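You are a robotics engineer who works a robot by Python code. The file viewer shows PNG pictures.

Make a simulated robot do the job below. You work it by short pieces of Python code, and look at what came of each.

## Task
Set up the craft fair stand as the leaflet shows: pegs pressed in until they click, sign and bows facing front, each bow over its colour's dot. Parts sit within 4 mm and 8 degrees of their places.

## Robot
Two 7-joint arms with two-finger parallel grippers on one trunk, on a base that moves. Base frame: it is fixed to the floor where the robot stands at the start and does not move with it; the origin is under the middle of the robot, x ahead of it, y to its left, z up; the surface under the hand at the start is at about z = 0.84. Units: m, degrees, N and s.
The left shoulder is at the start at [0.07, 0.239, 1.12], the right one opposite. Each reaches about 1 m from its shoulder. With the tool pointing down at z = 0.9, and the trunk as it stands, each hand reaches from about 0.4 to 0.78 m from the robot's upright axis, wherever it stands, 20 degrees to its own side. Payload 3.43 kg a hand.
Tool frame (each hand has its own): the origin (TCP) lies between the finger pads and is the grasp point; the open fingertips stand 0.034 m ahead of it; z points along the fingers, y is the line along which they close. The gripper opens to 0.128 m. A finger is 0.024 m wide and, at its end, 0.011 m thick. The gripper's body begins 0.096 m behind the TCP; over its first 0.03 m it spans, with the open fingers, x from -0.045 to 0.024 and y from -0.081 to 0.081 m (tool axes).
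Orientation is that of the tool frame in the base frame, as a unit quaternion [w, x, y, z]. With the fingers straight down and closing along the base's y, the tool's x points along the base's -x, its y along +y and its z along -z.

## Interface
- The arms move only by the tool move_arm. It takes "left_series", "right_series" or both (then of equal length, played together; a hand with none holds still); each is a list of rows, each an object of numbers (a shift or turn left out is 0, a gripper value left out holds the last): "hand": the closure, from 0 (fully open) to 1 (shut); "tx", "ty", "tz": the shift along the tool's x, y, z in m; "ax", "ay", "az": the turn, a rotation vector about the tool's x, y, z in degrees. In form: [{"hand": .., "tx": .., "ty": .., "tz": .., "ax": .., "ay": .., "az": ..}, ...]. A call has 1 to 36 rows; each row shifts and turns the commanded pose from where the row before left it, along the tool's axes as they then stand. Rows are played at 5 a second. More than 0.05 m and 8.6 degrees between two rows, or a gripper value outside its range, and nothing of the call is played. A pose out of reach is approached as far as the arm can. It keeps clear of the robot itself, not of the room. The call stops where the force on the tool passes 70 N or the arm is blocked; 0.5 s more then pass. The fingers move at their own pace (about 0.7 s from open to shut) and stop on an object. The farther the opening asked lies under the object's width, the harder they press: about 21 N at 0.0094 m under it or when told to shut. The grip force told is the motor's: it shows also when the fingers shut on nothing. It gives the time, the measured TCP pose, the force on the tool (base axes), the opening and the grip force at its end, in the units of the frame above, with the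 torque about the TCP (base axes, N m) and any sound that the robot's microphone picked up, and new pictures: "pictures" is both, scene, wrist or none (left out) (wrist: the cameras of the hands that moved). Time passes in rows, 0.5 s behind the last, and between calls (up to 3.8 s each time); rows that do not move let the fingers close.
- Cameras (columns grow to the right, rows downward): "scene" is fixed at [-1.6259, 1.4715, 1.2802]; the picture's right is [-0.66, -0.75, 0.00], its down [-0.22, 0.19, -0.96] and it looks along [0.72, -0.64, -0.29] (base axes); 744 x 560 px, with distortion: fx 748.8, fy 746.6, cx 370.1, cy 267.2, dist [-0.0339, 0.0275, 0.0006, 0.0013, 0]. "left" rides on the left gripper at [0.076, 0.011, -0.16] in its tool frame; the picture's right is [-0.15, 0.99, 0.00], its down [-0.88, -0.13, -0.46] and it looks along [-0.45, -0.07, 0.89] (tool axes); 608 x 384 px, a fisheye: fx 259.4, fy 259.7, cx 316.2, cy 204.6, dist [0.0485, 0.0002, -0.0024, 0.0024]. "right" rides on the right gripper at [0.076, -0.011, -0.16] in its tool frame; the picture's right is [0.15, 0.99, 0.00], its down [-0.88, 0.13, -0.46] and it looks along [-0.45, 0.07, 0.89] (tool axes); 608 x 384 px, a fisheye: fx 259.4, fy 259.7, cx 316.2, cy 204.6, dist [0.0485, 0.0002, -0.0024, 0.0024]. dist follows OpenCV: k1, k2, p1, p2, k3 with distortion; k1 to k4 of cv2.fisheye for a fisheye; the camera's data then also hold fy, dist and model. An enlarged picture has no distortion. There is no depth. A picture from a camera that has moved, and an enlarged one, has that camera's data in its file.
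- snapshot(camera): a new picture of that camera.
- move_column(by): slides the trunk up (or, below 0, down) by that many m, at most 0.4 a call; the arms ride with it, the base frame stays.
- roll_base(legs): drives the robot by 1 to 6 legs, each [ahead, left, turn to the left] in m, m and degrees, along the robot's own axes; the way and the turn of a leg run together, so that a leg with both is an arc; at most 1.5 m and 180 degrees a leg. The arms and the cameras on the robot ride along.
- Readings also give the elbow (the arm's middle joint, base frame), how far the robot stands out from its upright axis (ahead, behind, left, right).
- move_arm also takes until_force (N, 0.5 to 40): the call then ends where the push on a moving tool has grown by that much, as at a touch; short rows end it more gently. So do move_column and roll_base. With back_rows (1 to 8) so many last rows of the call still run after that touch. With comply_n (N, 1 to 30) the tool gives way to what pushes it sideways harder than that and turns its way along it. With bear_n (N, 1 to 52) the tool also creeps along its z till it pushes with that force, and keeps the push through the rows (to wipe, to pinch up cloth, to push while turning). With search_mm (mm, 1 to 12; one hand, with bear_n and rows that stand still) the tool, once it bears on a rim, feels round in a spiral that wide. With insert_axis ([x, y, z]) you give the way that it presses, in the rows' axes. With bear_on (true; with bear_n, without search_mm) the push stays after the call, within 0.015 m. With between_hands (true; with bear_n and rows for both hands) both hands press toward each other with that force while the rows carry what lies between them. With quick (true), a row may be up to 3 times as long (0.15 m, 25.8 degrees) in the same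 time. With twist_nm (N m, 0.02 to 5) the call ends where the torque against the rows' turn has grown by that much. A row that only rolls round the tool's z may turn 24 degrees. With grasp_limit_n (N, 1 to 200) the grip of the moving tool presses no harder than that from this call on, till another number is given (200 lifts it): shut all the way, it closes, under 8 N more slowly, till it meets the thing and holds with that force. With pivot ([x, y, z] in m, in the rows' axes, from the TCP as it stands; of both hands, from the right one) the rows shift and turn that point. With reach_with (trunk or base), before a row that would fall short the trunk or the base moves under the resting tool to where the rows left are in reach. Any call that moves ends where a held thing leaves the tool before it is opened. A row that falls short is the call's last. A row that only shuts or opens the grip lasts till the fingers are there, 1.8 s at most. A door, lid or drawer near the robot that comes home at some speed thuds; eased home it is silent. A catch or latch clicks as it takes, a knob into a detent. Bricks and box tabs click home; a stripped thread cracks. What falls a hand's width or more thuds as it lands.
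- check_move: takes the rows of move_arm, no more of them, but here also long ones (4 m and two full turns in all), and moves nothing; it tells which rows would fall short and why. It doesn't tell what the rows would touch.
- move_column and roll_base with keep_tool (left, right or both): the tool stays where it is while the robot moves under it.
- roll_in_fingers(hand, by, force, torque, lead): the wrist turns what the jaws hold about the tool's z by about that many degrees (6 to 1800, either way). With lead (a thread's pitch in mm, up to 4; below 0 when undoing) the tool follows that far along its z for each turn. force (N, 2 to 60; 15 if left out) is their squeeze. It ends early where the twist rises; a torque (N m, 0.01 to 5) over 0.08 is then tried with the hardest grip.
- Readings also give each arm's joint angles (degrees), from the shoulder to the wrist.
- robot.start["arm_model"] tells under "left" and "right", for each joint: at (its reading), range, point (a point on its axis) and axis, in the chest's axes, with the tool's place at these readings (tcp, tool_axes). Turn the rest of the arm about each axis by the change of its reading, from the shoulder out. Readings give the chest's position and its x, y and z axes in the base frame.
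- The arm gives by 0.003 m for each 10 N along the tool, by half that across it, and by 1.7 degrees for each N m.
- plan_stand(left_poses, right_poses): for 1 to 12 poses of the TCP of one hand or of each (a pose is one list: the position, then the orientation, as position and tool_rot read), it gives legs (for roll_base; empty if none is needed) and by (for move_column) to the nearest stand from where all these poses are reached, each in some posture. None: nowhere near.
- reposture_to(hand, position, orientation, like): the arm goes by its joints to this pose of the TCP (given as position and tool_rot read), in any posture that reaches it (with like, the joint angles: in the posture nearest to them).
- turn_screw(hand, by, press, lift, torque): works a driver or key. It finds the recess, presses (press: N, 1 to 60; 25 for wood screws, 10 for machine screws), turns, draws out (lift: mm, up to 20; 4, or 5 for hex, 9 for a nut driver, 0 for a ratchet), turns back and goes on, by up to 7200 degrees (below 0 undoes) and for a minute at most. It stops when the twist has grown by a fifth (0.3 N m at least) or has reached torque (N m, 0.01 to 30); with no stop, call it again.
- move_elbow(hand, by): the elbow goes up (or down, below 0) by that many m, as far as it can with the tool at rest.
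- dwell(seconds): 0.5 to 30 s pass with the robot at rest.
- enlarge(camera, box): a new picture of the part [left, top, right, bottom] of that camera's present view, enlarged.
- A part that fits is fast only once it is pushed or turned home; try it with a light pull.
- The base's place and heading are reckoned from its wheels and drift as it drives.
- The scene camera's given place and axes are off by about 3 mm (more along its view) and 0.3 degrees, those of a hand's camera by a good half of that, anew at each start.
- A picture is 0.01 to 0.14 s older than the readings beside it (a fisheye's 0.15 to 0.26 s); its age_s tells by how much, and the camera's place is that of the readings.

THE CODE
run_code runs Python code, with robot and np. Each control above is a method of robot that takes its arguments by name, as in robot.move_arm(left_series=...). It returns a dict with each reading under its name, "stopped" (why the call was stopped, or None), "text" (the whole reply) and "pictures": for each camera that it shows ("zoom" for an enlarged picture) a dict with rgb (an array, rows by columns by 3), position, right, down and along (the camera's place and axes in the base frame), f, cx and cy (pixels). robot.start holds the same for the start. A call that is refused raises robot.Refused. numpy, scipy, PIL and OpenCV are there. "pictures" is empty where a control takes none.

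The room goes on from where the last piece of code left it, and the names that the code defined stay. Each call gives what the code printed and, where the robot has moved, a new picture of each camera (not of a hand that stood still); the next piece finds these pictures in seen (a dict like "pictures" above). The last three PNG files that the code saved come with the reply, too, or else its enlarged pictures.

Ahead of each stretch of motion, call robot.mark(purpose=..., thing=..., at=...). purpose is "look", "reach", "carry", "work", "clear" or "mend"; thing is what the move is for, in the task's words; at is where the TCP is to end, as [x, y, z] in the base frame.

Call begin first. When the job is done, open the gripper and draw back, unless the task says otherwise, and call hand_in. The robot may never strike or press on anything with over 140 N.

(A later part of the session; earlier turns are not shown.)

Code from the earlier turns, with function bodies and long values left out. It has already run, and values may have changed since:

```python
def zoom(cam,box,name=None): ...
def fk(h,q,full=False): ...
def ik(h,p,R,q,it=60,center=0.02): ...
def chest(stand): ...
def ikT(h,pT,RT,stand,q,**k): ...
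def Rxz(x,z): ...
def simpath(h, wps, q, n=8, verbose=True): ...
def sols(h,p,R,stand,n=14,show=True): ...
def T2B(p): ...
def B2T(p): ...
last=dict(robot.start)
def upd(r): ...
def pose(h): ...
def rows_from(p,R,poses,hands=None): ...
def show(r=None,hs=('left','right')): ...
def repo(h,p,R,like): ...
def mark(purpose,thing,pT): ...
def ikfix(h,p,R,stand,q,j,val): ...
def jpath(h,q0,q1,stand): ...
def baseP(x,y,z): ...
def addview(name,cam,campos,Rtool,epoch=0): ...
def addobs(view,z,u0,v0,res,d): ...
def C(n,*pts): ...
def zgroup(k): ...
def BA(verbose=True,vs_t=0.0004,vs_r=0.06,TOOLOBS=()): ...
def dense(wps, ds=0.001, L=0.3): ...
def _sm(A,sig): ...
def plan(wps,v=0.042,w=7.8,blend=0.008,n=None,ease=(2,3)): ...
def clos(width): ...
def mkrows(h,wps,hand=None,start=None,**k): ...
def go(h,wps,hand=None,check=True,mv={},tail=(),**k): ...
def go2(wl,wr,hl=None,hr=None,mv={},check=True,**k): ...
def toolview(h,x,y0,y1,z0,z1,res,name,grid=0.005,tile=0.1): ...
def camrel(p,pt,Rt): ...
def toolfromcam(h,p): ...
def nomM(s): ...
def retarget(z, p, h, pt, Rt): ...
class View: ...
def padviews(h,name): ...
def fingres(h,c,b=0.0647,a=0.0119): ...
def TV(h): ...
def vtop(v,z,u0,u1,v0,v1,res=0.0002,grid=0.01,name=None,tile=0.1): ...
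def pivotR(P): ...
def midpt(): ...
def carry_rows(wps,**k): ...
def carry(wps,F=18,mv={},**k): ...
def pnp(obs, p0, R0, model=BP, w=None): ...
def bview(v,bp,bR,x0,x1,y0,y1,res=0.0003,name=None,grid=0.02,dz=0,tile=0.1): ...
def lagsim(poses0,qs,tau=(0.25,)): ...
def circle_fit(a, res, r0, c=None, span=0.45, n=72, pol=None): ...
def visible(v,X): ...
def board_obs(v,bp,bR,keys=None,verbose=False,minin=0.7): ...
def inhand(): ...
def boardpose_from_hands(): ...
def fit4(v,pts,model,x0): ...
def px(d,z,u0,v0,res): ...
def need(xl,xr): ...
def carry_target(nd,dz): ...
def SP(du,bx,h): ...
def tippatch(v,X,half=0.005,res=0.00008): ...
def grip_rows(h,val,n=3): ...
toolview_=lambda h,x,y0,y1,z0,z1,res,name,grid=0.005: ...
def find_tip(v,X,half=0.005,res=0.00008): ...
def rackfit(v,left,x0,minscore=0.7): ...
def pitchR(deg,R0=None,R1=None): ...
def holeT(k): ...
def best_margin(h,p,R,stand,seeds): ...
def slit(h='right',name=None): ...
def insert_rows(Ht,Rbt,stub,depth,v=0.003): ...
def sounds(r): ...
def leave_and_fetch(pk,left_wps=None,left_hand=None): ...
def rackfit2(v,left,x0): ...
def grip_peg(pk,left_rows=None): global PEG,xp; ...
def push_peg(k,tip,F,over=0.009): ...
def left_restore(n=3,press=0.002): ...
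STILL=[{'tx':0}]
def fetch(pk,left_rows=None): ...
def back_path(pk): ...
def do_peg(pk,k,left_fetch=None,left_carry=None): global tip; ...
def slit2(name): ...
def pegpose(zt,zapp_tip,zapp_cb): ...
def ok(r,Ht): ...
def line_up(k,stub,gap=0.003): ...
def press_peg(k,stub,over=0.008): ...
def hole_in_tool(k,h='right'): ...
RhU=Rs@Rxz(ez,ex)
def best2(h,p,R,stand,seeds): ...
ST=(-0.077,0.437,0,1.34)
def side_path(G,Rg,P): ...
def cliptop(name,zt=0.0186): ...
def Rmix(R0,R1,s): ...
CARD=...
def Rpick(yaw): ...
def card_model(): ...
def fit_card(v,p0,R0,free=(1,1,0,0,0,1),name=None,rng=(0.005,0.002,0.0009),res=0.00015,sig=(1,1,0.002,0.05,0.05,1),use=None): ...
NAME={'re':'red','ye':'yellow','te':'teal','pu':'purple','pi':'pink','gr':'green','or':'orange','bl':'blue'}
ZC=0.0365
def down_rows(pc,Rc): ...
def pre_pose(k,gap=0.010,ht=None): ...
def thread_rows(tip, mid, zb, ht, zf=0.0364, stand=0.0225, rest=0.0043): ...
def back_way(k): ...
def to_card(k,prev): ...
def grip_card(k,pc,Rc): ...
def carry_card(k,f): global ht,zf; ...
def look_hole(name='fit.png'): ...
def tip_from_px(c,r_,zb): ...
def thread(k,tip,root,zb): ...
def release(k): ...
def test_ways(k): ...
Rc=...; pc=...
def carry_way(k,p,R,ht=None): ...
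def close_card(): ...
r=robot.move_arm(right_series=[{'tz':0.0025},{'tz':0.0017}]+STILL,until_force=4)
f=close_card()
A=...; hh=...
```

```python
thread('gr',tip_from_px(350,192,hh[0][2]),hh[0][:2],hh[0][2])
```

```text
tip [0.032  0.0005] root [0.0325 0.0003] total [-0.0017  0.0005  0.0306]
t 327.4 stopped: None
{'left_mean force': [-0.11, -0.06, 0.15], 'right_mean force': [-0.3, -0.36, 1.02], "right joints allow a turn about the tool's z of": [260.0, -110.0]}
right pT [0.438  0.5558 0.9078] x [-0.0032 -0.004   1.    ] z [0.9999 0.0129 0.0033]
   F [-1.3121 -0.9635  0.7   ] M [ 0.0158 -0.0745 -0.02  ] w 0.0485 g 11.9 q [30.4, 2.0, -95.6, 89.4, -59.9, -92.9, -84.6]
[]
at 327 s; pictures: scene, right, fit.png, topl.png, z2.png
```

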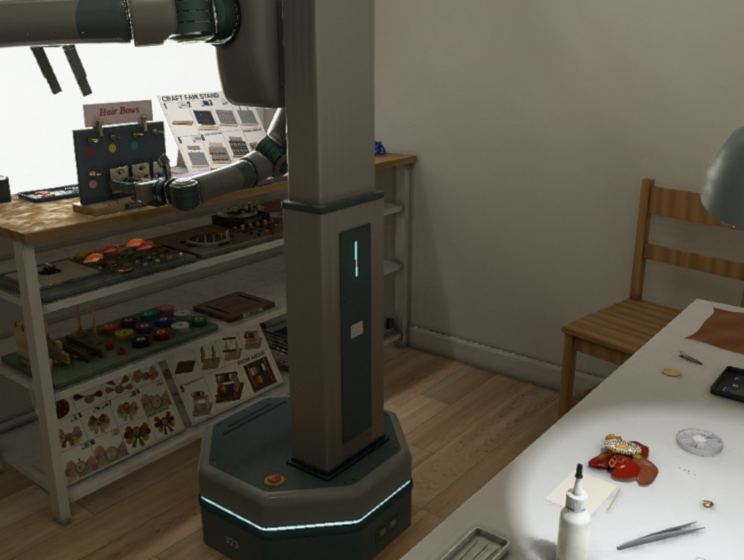

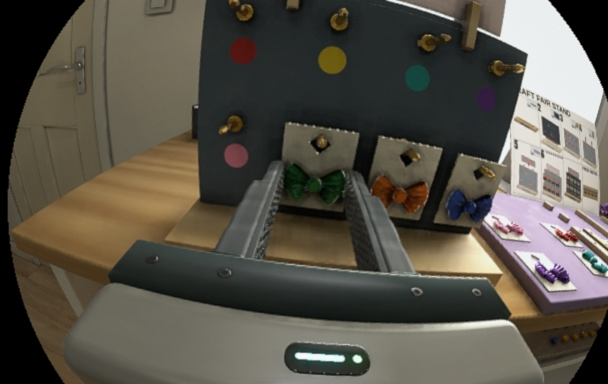

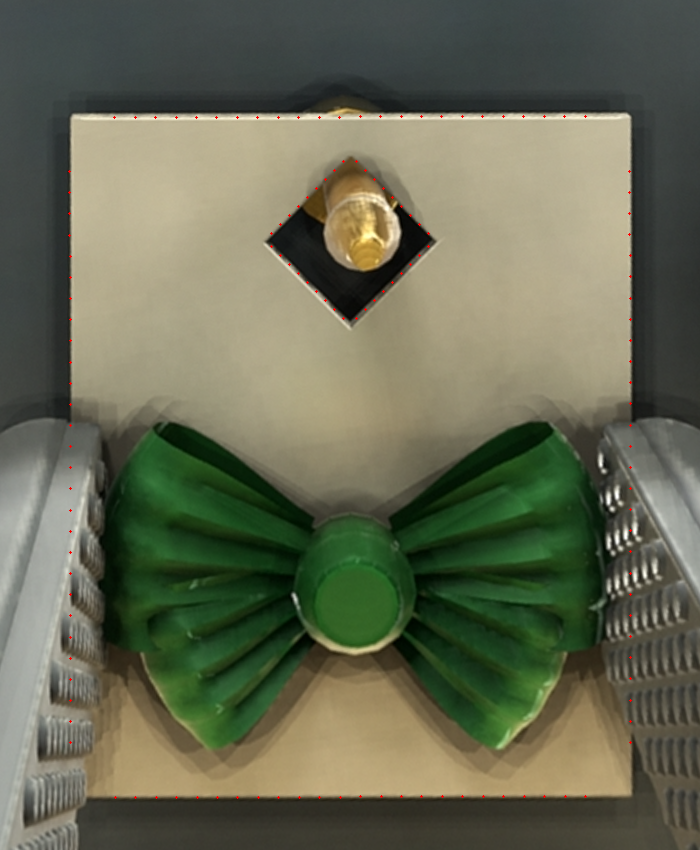

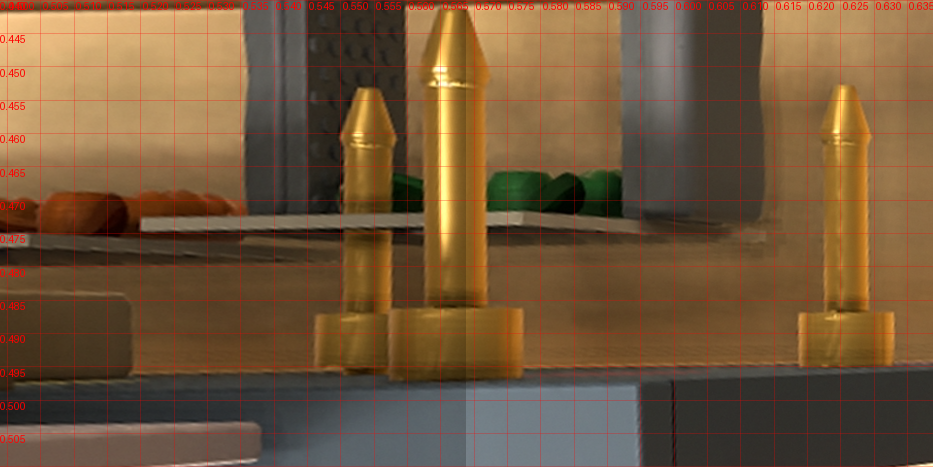

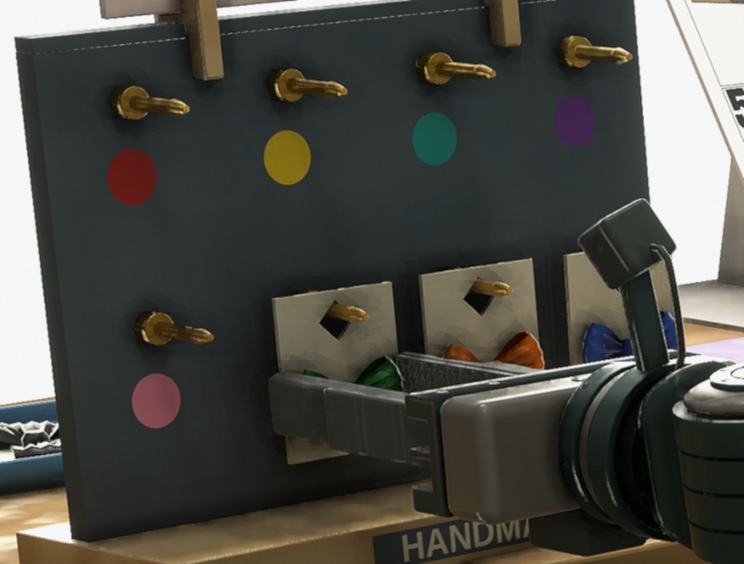

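```python
def back_way(k):
    p,R=pose('right'); u,v,yw=CARD[k]; Rp=Rpick(yw); Hh=np.array([u,v,0.936])
    p1=p-R[:,2]*0.04
    vm=0.245 if k=='pi' else 0.5*(0.33+min(v,0.2))
    W=[(p1,R),(np.array([0.400,0.335,max(0.925,0.5*(p1[2]+0.945))]),R),(np.array([max(0.46,0.5*(0.40+u)),vm,0.965]),Rmix(R,Rp,0.5)),(Hh+np.array([0,-0.02 if k=='pi' else 0,0.02]),Rp),(Hh,Rp)]
    return W,Hh
def carry_way(k,p,R,ht=None):
    Pre=pre_pose(k,ht=ht)
    vm=0.255 if k=='pi' else 0.5*(0.32+min(p[1],0.21))
    W=[(p+np.array([0,-0.006 if k=='pi' else 0,0.035]),R),(np.array([max(0.46,0.5*(0.38+p[0])),vm,0.965]),Rmix(R,RhU,0.5)),(np.array([0.402,0.335,max(0.925,0.5*(Pre[2]+0.945))]),RhU)]
    if Pre[1]>0.45: W.append((Pre+np.array([-0.006,-0.03,0.002]),RhU))
    W.append((Pre,RhU))
    return W,Pre
def to_card(k,prev):
    W,Hh=back_way(k)
    rows=mkrows('right',W,v=0.035,w=7,ease=(3,3))
    c=robot.check_move(right_series=rows); assert c['text'].startswith('every row'),c['text']
    mark('reach',NAME[k]+' bow card',Hh)
    r=robot.move_arm(right_series=rows+STILL*3)
    show(r,('right',)); print(len(rows),sounds(r),last['right_elbow'])
    u,v,yw=CARD[k]
    pc,Rc,n_,e_=fit_card(TV('right'),np.array([u,v,0.8595]),Rpick(yw),free=(1,1,1,0,0,1),name='fit.png')
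    print(pc,np.degrees(np.arctan2(Rc[1,0],Rc[0,0])),n_,e_)
    return pc,Rc,n_
if test_ways('pi'):
    release('gr')
    pc,Rc,n_=to_card('pi','gr')
    zoom('scene',[60,100,220,220],'z2.png')
```

```text
right [ 10.   0. -76.  91. -79. -75. -93.] err 0.0000 margin 23 elbow [0.07 0.23 0.92]
   right [  2.  27. -63. 115. -76. -65. -92.] err 0.0000 margin 27 elbow [0.02 0.03 0.95]
   right [  27.   39.  -54.  133.    6.  -91. -118.] err 0.0000 margin 10 elbow [ 0.17 -0.05  1.04]
   right [  69.   33.  -81.   96.   72.  -89. -118.] err 0.0000 margin 14 elbow [ 0.34 -0.01  1.21]
   right [  75.   31.  -93.   94.   76.  -80. -115.] err 0.0000 margin 28 elbow [0.36 0.   1.24]
   right [  75.   31.  -95.   94.   76.  -79. -115.] err 0.0000 margin 35 elbow [0.36 0.   1.24]
   right [ 62.  44. -98. 133.  11. -87. -85.] err 0.0000 margin 11 elbow [ 0.28 -0.08  1.18]
   right [ 18.  31. -84. 116. -69. -82. -87.] err 0.0000 margin 10 elbow [0.11 0.   0.98]
   right [  9.  -5. -74.  86. -81. -73. -94.] err 0.0000 margin 18 elbow [0.07 0.27 0.92]
   right [ 10. -10. -73.  80. -83. -73. -92.] err 0.0000 margin 13 elbow [0.07 0.3  0.93]
13 every row is in reach
t 333.5 stopped: None
{'left_mean force': [0.13, -0.04, 0.16], 'right_mean force': [0.16, 0.21, 0.13], "right joints allow a turn about the tool's z of": [300.0, -50.0]}
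right pT [0.5319 0.2895 0.938 ] x [1.     0.0068 0.0014] z [ 0.0014 -0.0062 -1.    ]
   F [ 0.0204 -0.4118 -0.6   ] M [ 0.0177 -0.0137  0.    ] w 0.0595 g 0.0 q [63.7, 30.8, -75.7, 95.3, 67.4, -92.2, -118.9]
24 [] [0.3295, 0.0748, 1.1762]
[0.5301 0.2887 0.8598] -0.000930365974260981 140 0.00010307961626799308
at 334 s; pictures: scene, right, fit.png, z2.png
```

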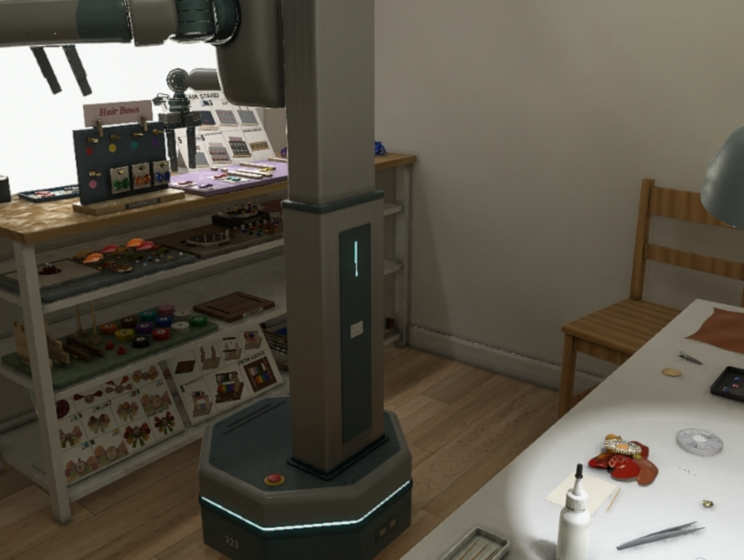

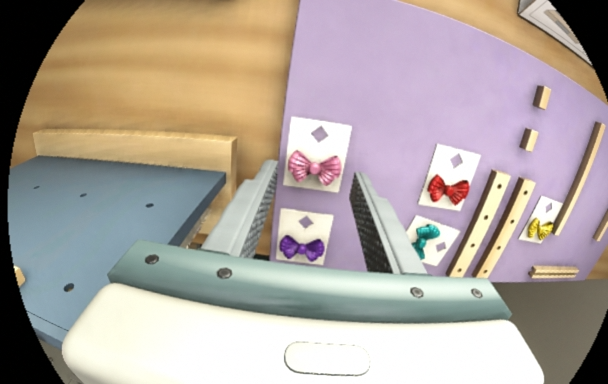

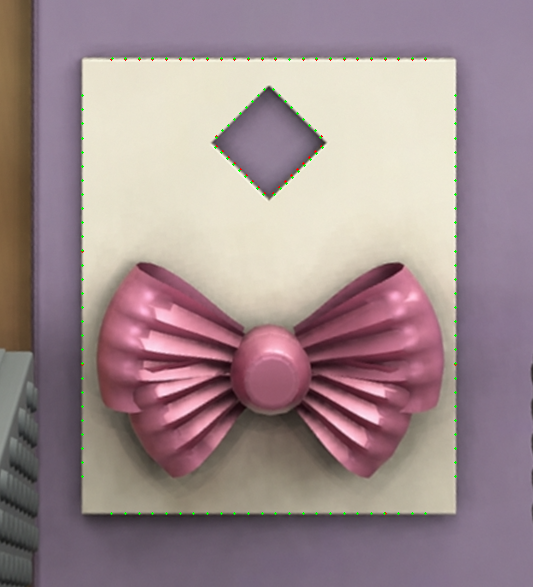

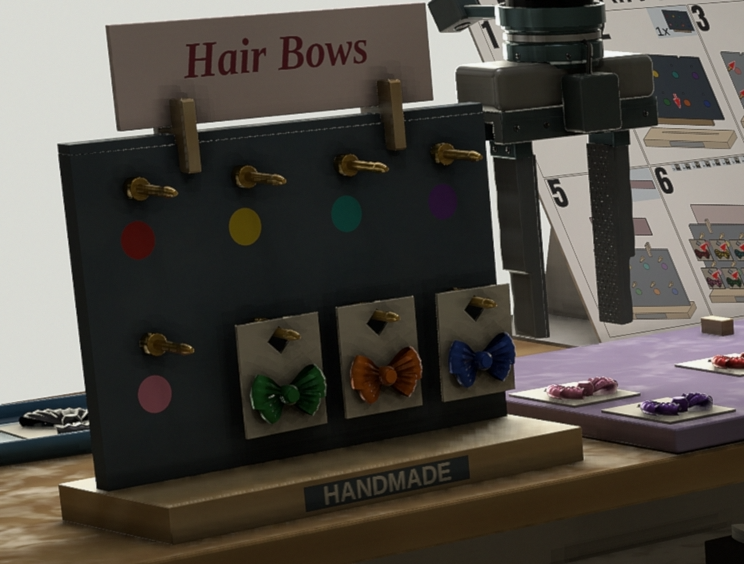

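```python
ZC=0.0368
def pick_and_carry(k,pc,Rc):
    global f,hh,A
    f=grip_card(k,pc,Rc)
    if f is not None and f[2]>80 and 0.046<last['right_width']<0.051:
        carry_card(k,f)
        A=look_hole()
        try:
            hh=hole_in_tool(k); print(hh[0],hh[2:5])
        except Exception as e: print('dots',e)
        zoom('scene',[60,100,220,220],'z2.png')
pick_and_carry('pi',pc,Rc)
```

```text
t 336.1 stopped: None
{"right joints allow a turn about the tool's z of": [310.0, -50.0]}
right pT [0.5285 0.2879 0.8945] x [1.     0.0068 0.0014] z [ 0.0014 -0.0062 -1.    ]
   F [-0.5915  1.6462  0.7   ] M [ 0.0196 -0.0039 -0.01  ] w 0.0595 g 0.1 q [60.6, 30.3, -77.2, 92.8, 64.5, -88.5, -120.3]
before closing [ 0.0011 -0.0008  0.0349] 0.4144057085448613 (137, 0.0001092127993759493)
at 336 s; pictures: scene, right, fit.png
```

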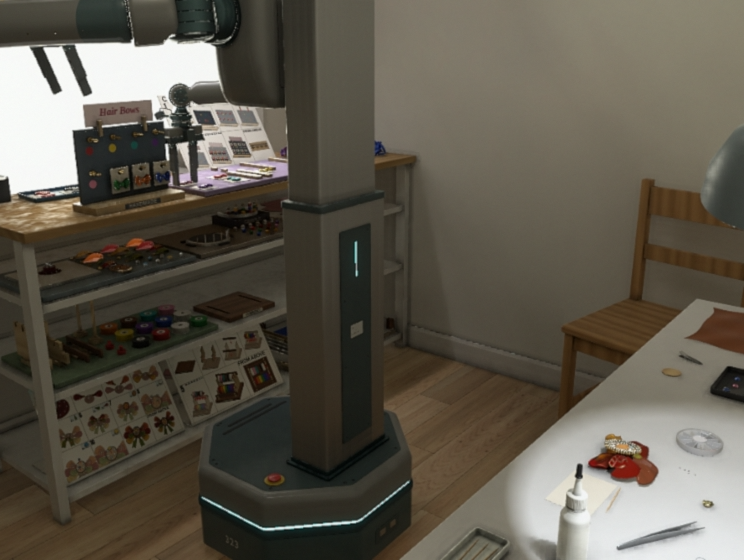

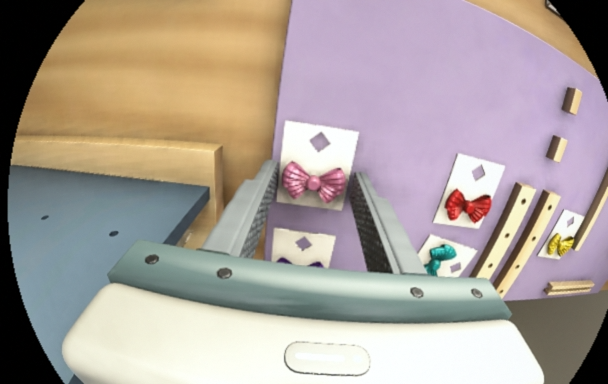

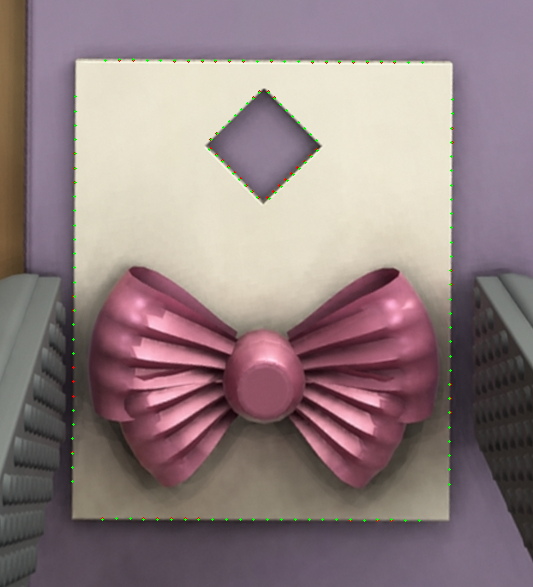

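```python
r=robot.move_arm(right_series=[{'tz':-0.0013},{'hand':1.0}],grasp_limit_n=12)
show(r,('right',))
f=fit_card(View('right'),np.array([0,0,ZC]),np.eye(3),free=(1,1,1,0,0,1),name='fit0.png')
print('held',f[0],np.degrees(f[1][1,0]),f[2:])
def carry_and_look(k):
    global hh,A
    if f is not None and f[2]>80 and 0.046<last['right_width']<0.051:
        carry_card(k,f)
        A=look_hole()
        try:
            hh=hole_in_tool(k); print(hh[0],hh[2:5])
        except Exception as e: print('dots',e)
        zoom('scene',[60,100,220,220],'z2.png')
carry_and_look('pi')
```

```text
t 337.1 stopped: None
{"right joints allow a turn about the tool's z of": [310.0, -50.0]}
right pT [0.5277 0.2869 0.8972] x [ 1.      0.0068 -0.0026] z [-0.0026 -0.0058 -1.    ]
   F [-0.4516  0.2933  0.6   ] M [ 0.0118  0.0079 -0.01  ] w 0.0483 g 12.3 q [60.8, 30.2, -77.1, 92.6, 64.7, -88.8, -120.3]
held [0.0006 0.     0.0364] 0.3081132671214569 (111, 0.00011782109269618086)
t 343.2 stopped: None
{'left_mean force': [0.16, 0.16, -0.08], 'right_mean force': [0.3, -0.21, -0.14], "right joints allow a turn about the tool's z of": [40.0, -110.0]}
right pT [0.4068 0.6283 0.91  ] x [-0.0005 -0.0056  1.    ] z [0.9999 0.0171 0.0006]
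   F [-0.8061  1.0771 -0.3   ] M [-0.0293 -0.0452  0.01  ] w 0.0483 g 12.6 q [29.3, -7.9, -98.4, 80.6, -59.4, -95.7, -84.2]
27 [] [0.1303, 0.3218, 0.9709] Pre [0.404  0.6246 0.9127] hole [0.0303 0.0002 0.0364]
[0.0336 0.0024 0.0874] (np.float64(0.013094462510545305), 4, array([0.4959, 0.5191, 0.8618]))
at 343 s; pictures: scene, right, fit0.png, fit.png, z2.png
```

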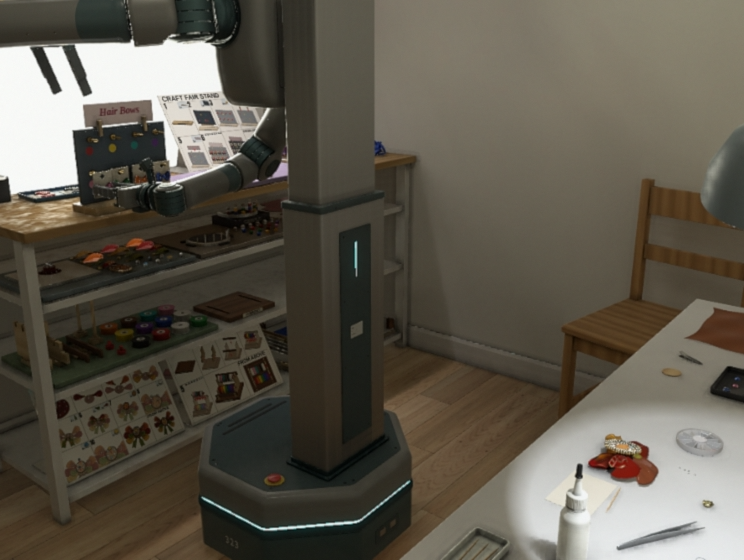

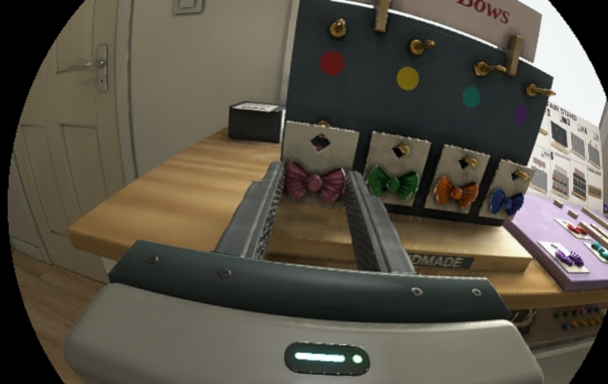

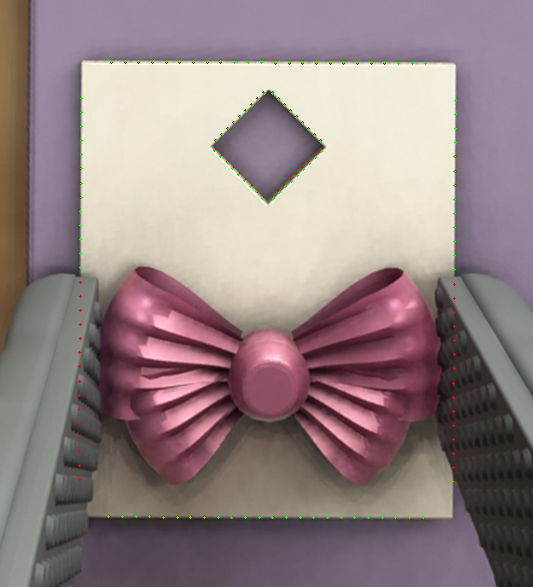

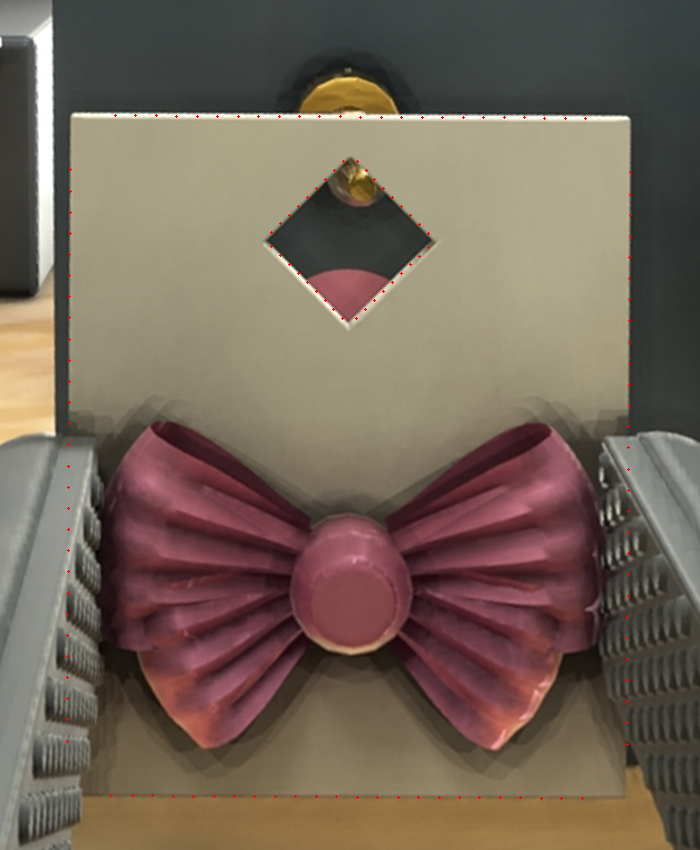

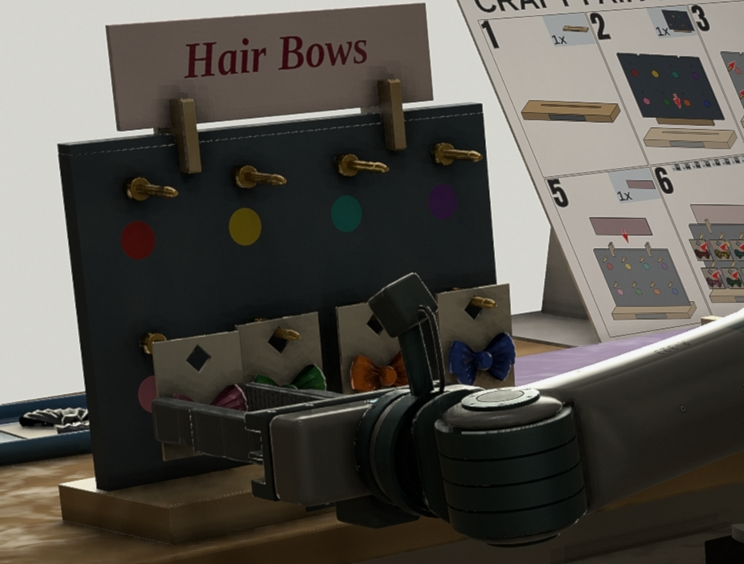

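```python
thread('pi',tip_from_px(360,184,0.0875),(0.0335,0.0021),0.0875)
```

```text
tip [0.034  0.0018] root (0.0335, 0.0021) total [-0.001   0.0017  0.029 ]
t 345.4 stopped: None
{'left_mean force': [-0.43, -0.08, -0.51], 'right_mean force': [0.49, 0.02, -0.03], "right joints allow a turn about the tool's z of": [70.0, -120.0]}
right pT [0.4377 0.6251 0.9106] x [-0.0005 -0.0056  1.    ] z [0.9999 0.0171 0.0006]
   F [0.1564 0.2749 0.3   ] M [ 0.    0.   -0.01] w 0.0483 g 11.9 q [31.0, -7.5, -96.6, 78.9, -58.0, -93.0, -83.2]
[]
at 345 s; pictures: scene, right, fit.png, topl.png, z2.png
```

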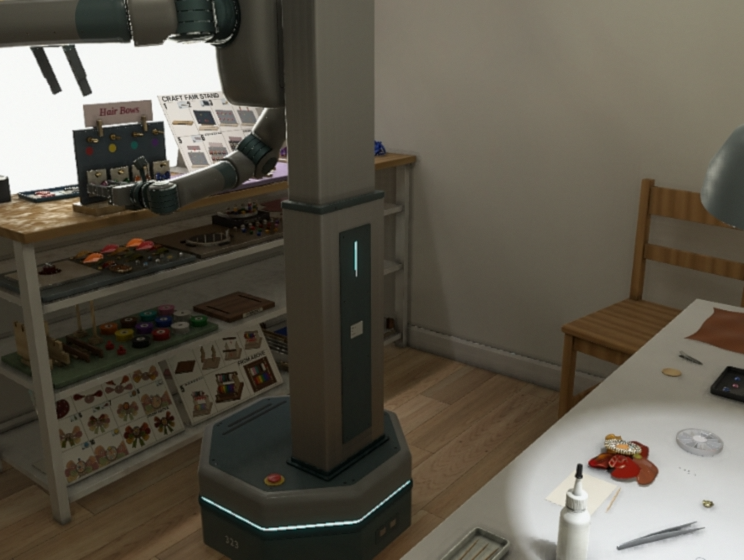

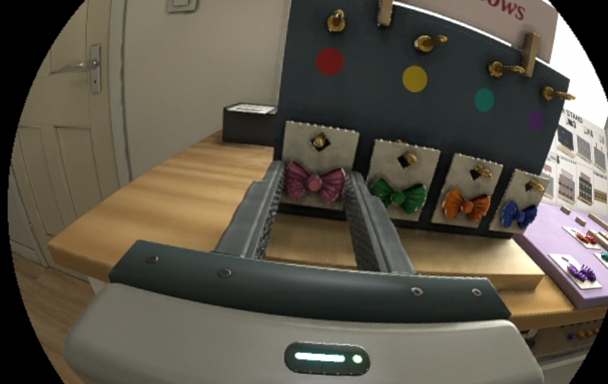

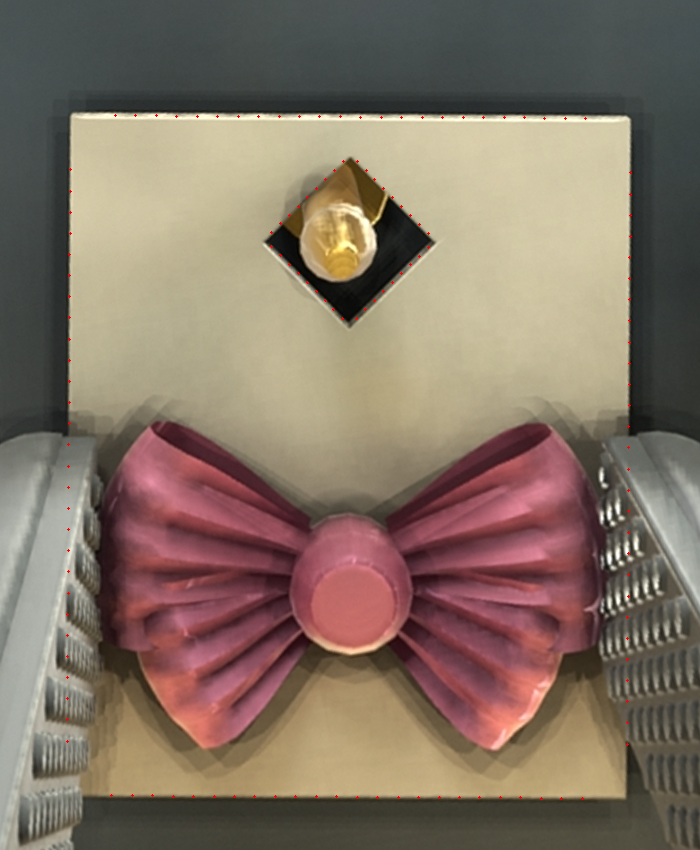

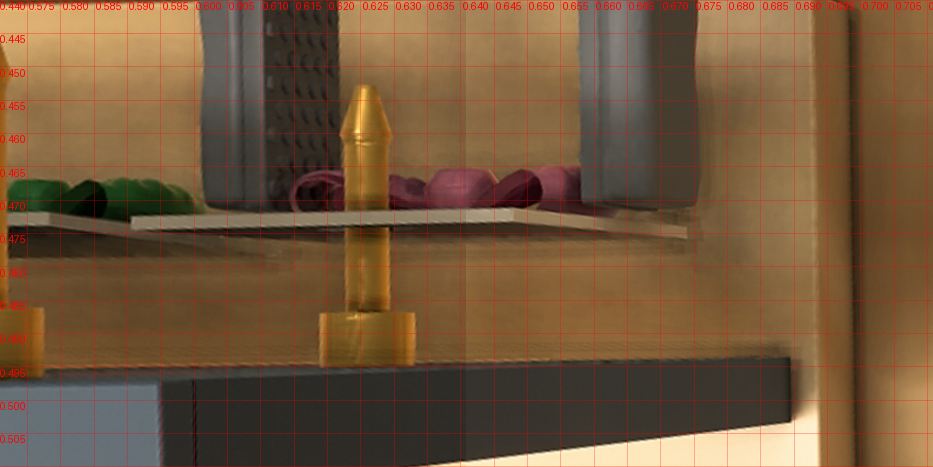

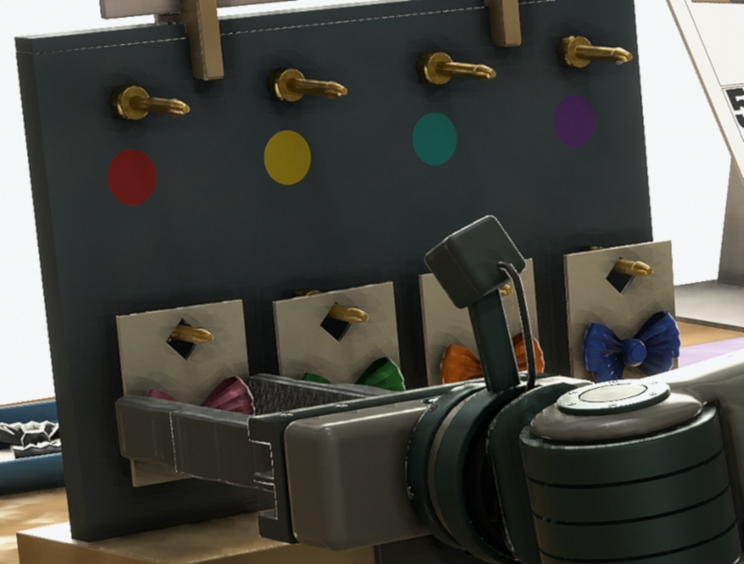

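```python
def back_way(k):
    p,R=pose('right'); u,v,yw=CARD[k]; Rp=Rpick(yw); Hh=np.array([u,v,0.936])
    p1=p-R[:,2]*0.04
    vm=0.27 if k=='pu' else 0.5*(0.33+min(v,0.2))
    W=[(p1,R),(np.array([0.400,0.335,max(0.925,0.5*(p1[2]+0.945))]),R),(np.array([max(0.46,0.5*(0.40+u)),vm,0.965]),Rmix(R,Rp,0.5)),(Hh+np.array([0,-0.005 if k=='pu' else 0,0.02]),Rp),(Hh,Rp)]
    return W,Hh
def carry_way(k,p,R,ht=None):
    Pre=pre_pose(k,ht=ht)
    vm=0.28 if k=='pu' else 0.5*(0.32+min(p[1],0.21))
    W=[(p+np.array([0,0,0.035]),R),(np.array([max(0.455,0.5*(0.38+p[0])),vm,0.965]),Rmix(R,RhU,0.5)),(np.array([0.402,0.335,max(0.925,0.5*(Pre[2]+0.945))]),RhU)]
    if Pre[1]>0.45: W.append((Pre+np.array([-0.006,-0.03,0.0]),RhU))
    W.append((Pre,RhU))
    return W,Pre
if test_ways('pu'):
    release('pi')
    pc,Rc,n_=to_card('pu','pi')
    zoom('scene',[60,100,220,220],'z2.png')
```

```text
right [ 12.  -9. -78.  81. -79. -77. -91.] err 0.0000 margin 14 elbow [0.09 0.29 0.93]
   right [  2.  27. -63. 116. -75. -65. -92.] err 0.0000 margin 19 elbow [0.02 0.03 0.95]
   right [  27.   35.  -54.  133.    4.  -94. -118.] err 0.0000 margin 10 elbow [ 0.17 -0.03  1.02]
   right [  66.   37.  -83.  114.   70.  -91. -104.] err 0.0000 margin 12 elbow [ 0.32 -0.04  1.2 ]
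   right [  73.   36.  -96.  113.   72.  -81. -101.] err 0.0000 margin 26 elbow [ 0.34 -0.03  1.23]
   right [  74.   36.  -97.  112.   71.  -80. -101.] err 0.0000 margin 31 elbow [ 0.34 -0.03  1.24]
   right [  63.   40. -100.  133.   12.  -90.  -82.] err 0.0000 margin 11 elbow [ 0.3  -0.06  1.18]
   right [ 20.  32. -84. 123. -66. -85. -93.] err 0.0000 margin 9 elbow [ 0.13 -0.    0.99]
   right [   9.   18.  -68.  122.  -69.  -73. -108.] err 0.0000 margin 21 elbow [0.07 0.09 0.93]
12 every row is in reach
t 351.9 stopped: None
{'left_mean force': [-0.07, 0.13, 0.51], 'right_mean force': [-0.02, 0.24, -0.02], "right joints allow a turn about the tool's z of": [290.0, -70.0]}
right pT [0.4335 0.2878 0.936 ] x [1.     0.0009 0.002 ] z [ 0.002  -0.0002 -1.    ]
   F [ 0.0583  0.2943 -1.    ] M [-0.0412 -0.002  -0.01  ] w 0.0594 g 0.0 q [56.7, 35.8, -72.9, 114.3, 64.0, -97.2, -107.2]
26 [] [0.3004, 0.0349, 1.1456]
[0.4354 0.288  0.8585] -0.0720256556194598 140 9.513564663063806e-05
at 352 s; pictures: scene, right, fit.png, z2.png
```

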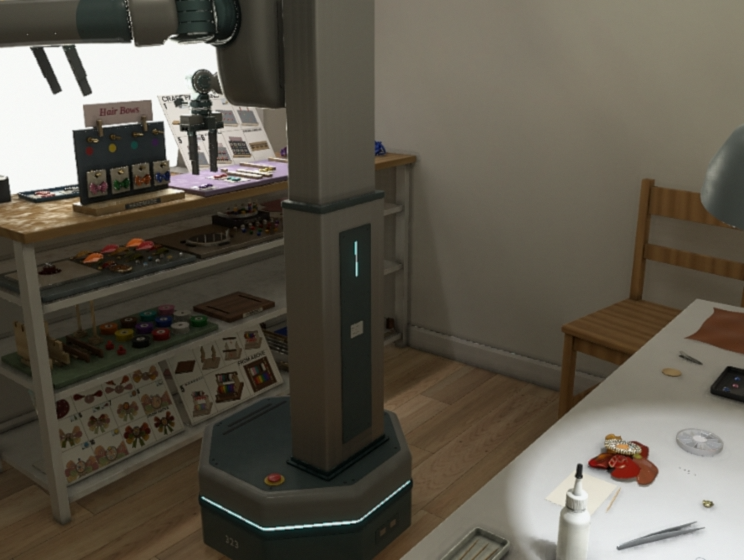

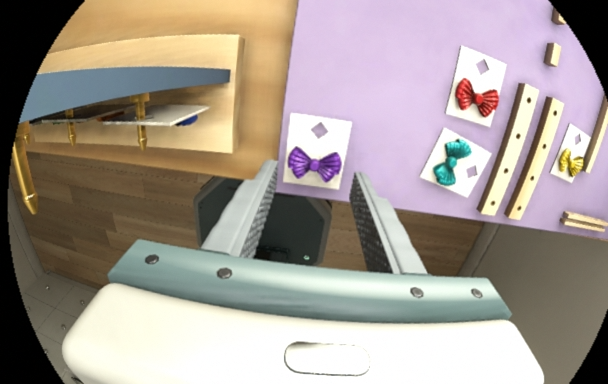

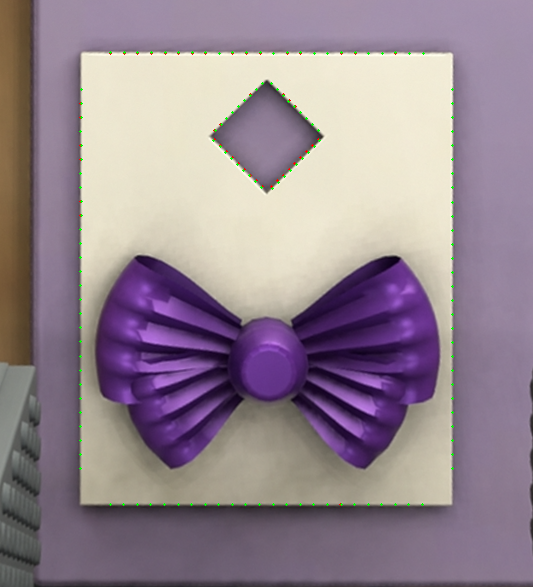

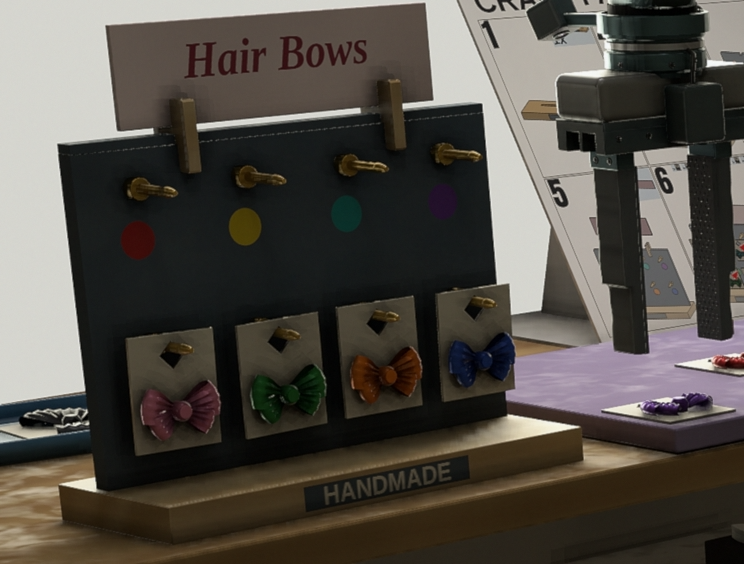

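```python
def grip_card(k,pc,Rc):
    Gp,rows=down_rows(pc,Rc)
    mark('reach',NAME[k]+' bow card',Gp)
    r=robot.move_arm(right_series=rows+STILL*1,until_force=4)
    show(r,('right',))
    if r['stopped']: return None
    f=fit_card(View('right'),np.array([0,0,ZC]),np.eye(3),free=(1,1,1,0,0,1),name='fit0.png')
    print('before closing',f[0],np.degrees(f[1][1,0]),f[2:])
    if not (f[2]>80 and abs(f[0][0])<0.004 and abs(f[0][1])<0.003 and 0.0335<f[0][2]<0.042): return None
    dz=f[0][2]-ZC
    pre=[{'tz':float(dz*0.75)}] if (dz<-0.0016 or dz>0.002) else []
    r=robot.move_arm(right_series=pre+[{'hand':1.0}],grasp_limit_n=12)
    show(r,('right',))
    f=fit_card(View('right'),np.array([0,0,ZC]),np.eye(3),free=(1,1,1,0,0,1),name='fit0.png')
    print('held',f[0],np.degrees(f[1][1,0]),f[2:])
    return f
f=grip_card('pu',pc,Rc)
carry_and_look('pu')
```

```text
t 354.1 stopped: None
{"right joints allow a turn about the tool's z of": [300.0, -70.0]}
right pT [0.4327 0.2887 0.8968] x [1.     0.0029 0.002 ] z [ 0.002  -0.0002 -1.    ]
   F [-0.844  0.371 -0.3  ] M [ 0.0079 -0.0118 -0.01  ] w 0.0594 g 0.1 q [53.9, 35.3, -74.8, 111.3, 60.3, -93.6, -108.9]
before closing [0.0013 0.0006 0.0383] 0.15870744586060428 (140, 9.8261919245e-05)
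t 355.3 stopped: None
{'left_mean force': [-0.14, -0.02, 0.07], 'right_mean force': [-0.15, 0.02, 0.17], "right joints allow a turn about the tool's z of": [300.0, -70.0]}
right pT [0.4327 0.2869 0.897 ] x [1.     0.0029 0.0042] z [ 0.0042  0.0016 -1.    ]
   F [-0.5497  0.3127 -0.2   ] M [ 0.0157 -0.0235  0.    ] w 0.0484 g 12.0 q [53.9, 35.4, -74.8, 111.4, 60.3, -93.5, -109.0]
held [0.0012 0.0001 0.0373] 0.2362300565361495 (112, 0.00011605455347832204)
t 359.9 stopped: None
{'left_mean force': [0.0, 0.12, 0.0], 'right_mean force': [0.12, 0.41, -0.08], "right joints allow a turn about the tool's z of": [290.0, -80.0]}
right pT [0.4077 0.4105 0.9992] x [-0.0014  0.0001  1.    ] z [0.9999 0.0141 0.0014]
   F [ 0.1952  0.4711 -0.1   ] M [ 0.0019  0.0098 -0.02  ] w 0.0484 g 12.2 q [30.8, 22.0, -93.2, 121.9, -61.4, -96.6, -97.2]
20 [] [0.1794, 0.1079, 0.9867] Pre [0.4068 0.4085 1.0021] hole [0.0309 0.0002 0.0373]
[0.034  0.0017 0.0884] (np.float64(0.026255107126108262), 4, array([0.4978, 0.518 , 0.8613]))
at 360 s; pictures: scene, right, fit0.png, fit.png, z2.png
```

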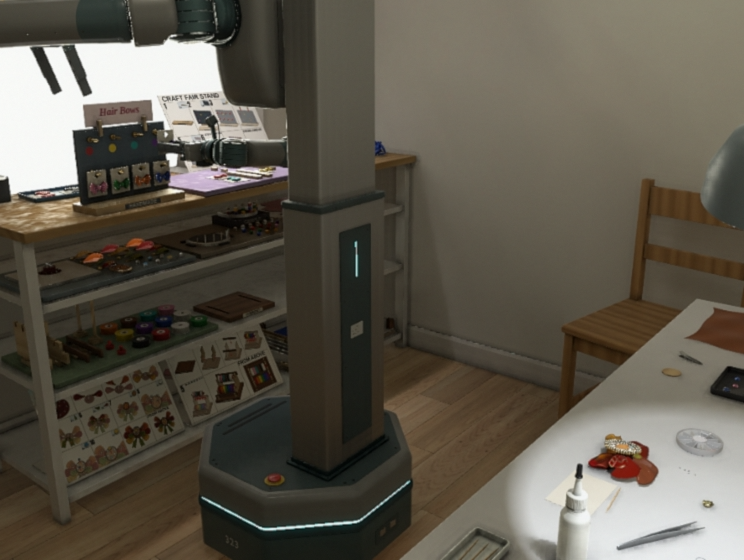

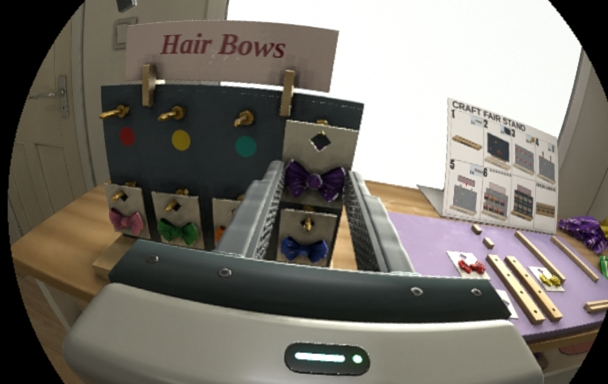

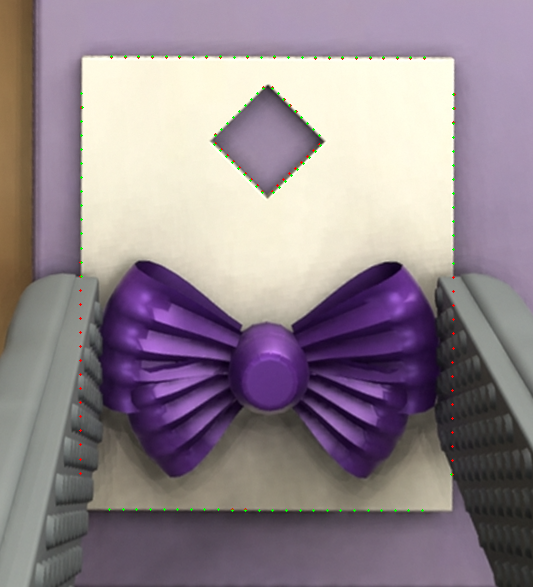

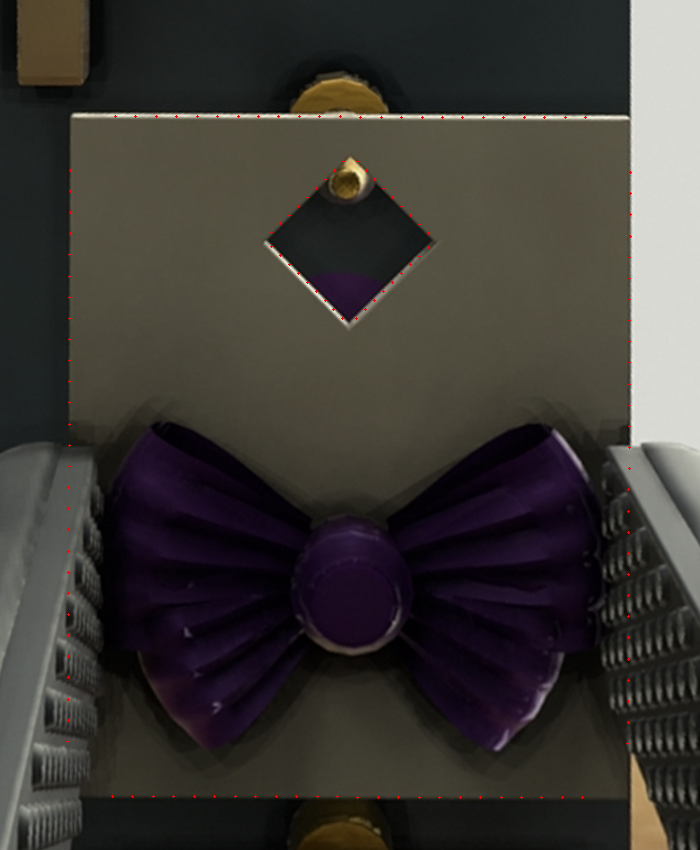

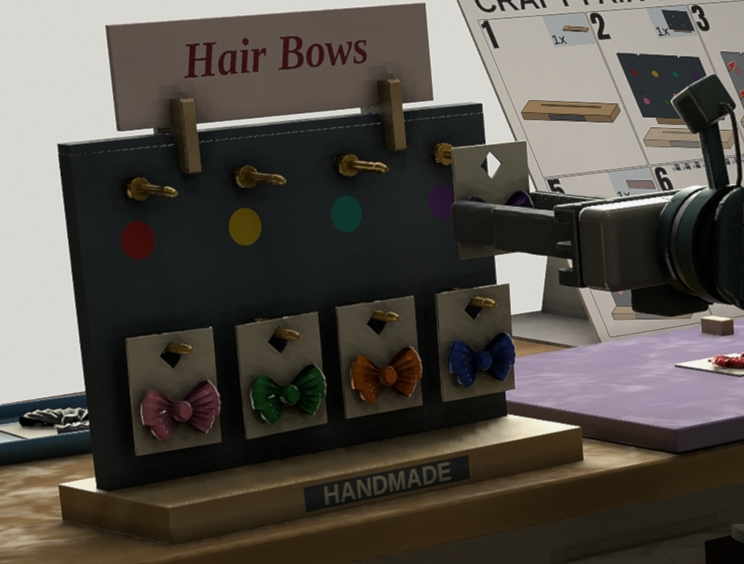

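```python
def topgap(k):
    h_=holeT(k)
    vtop(TV('left'),h_[2],0.43,0.51,h_[1]-0.055,h_[1]+0.085,res=0.00015,grid=0.005,name='topl.png')
topgap('pu')
zoom('right',[438,92,568,238],'leaf.png')
zoom('right',[500,165,565,235],'leaf2.png')
```

```text
at 360 s; pictures: topl.png, leaf.png, leaf2.png
```

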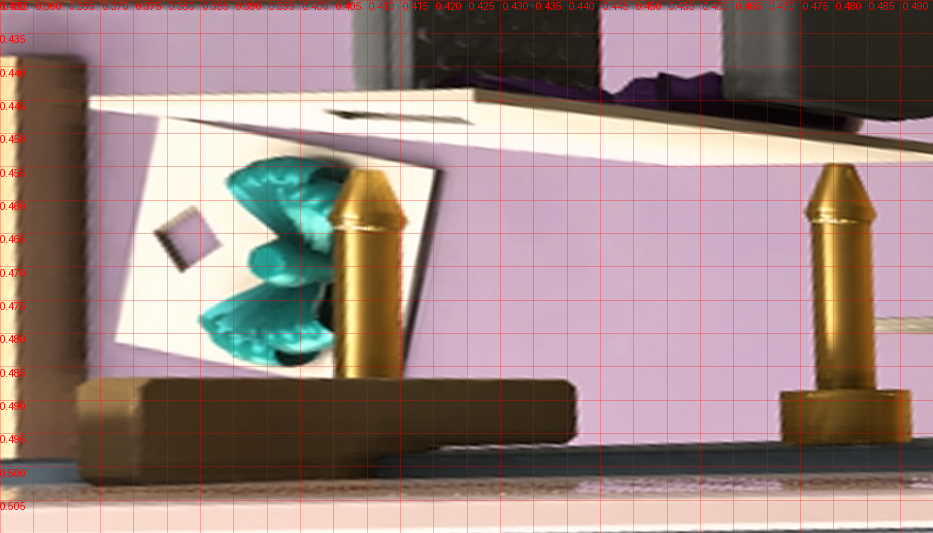

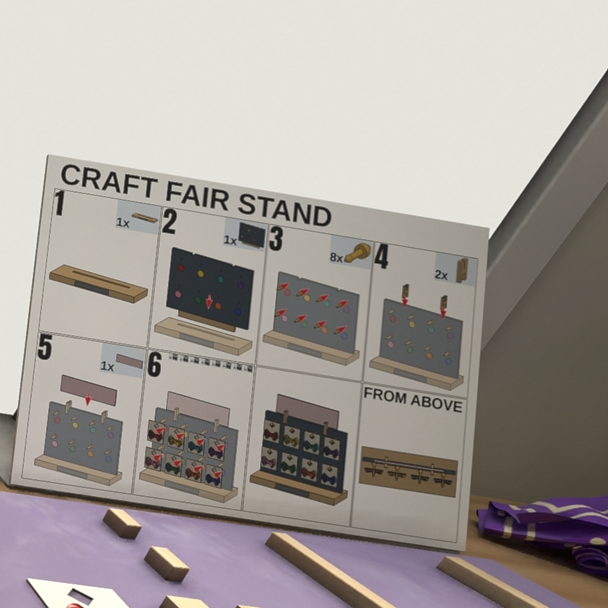

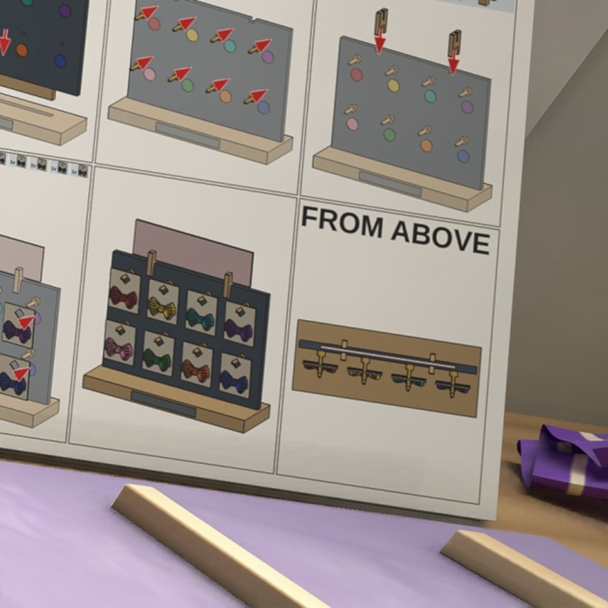

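```python
thread('pu',tip_from_px(346,183,0.0895),(0.034,0.0012),0.0895)
```

```text
tip [0.0345 0.0004] root (0.034, 0.0012) total [-0.0011  0.0006  0.0301]
t 362.1 stopped: None
{'left_mean force': [0.19, 0.26, 0.23], 'right_mean force': [-0.17, 0.11, -0.43], "right joints allow a turn about the tool's z of": [300.0, -90.0]}
right pT [0.4379 0.4102 1.0005] x [-0.0027  0.0017  1.    ] z [0.9998 0.0185 0.0027]
   F [0.0194 0.0981 0.2   ] M [-0.0354  0.0274 -0.03  ] w 0.0484 g 11.5 q [32.6, 22.3, -91.0, 119.6, -58.2, -93.8, -95.8]
[]
at 362 s; pictures: scene, right, fit.png, topl.png, z2.png
```

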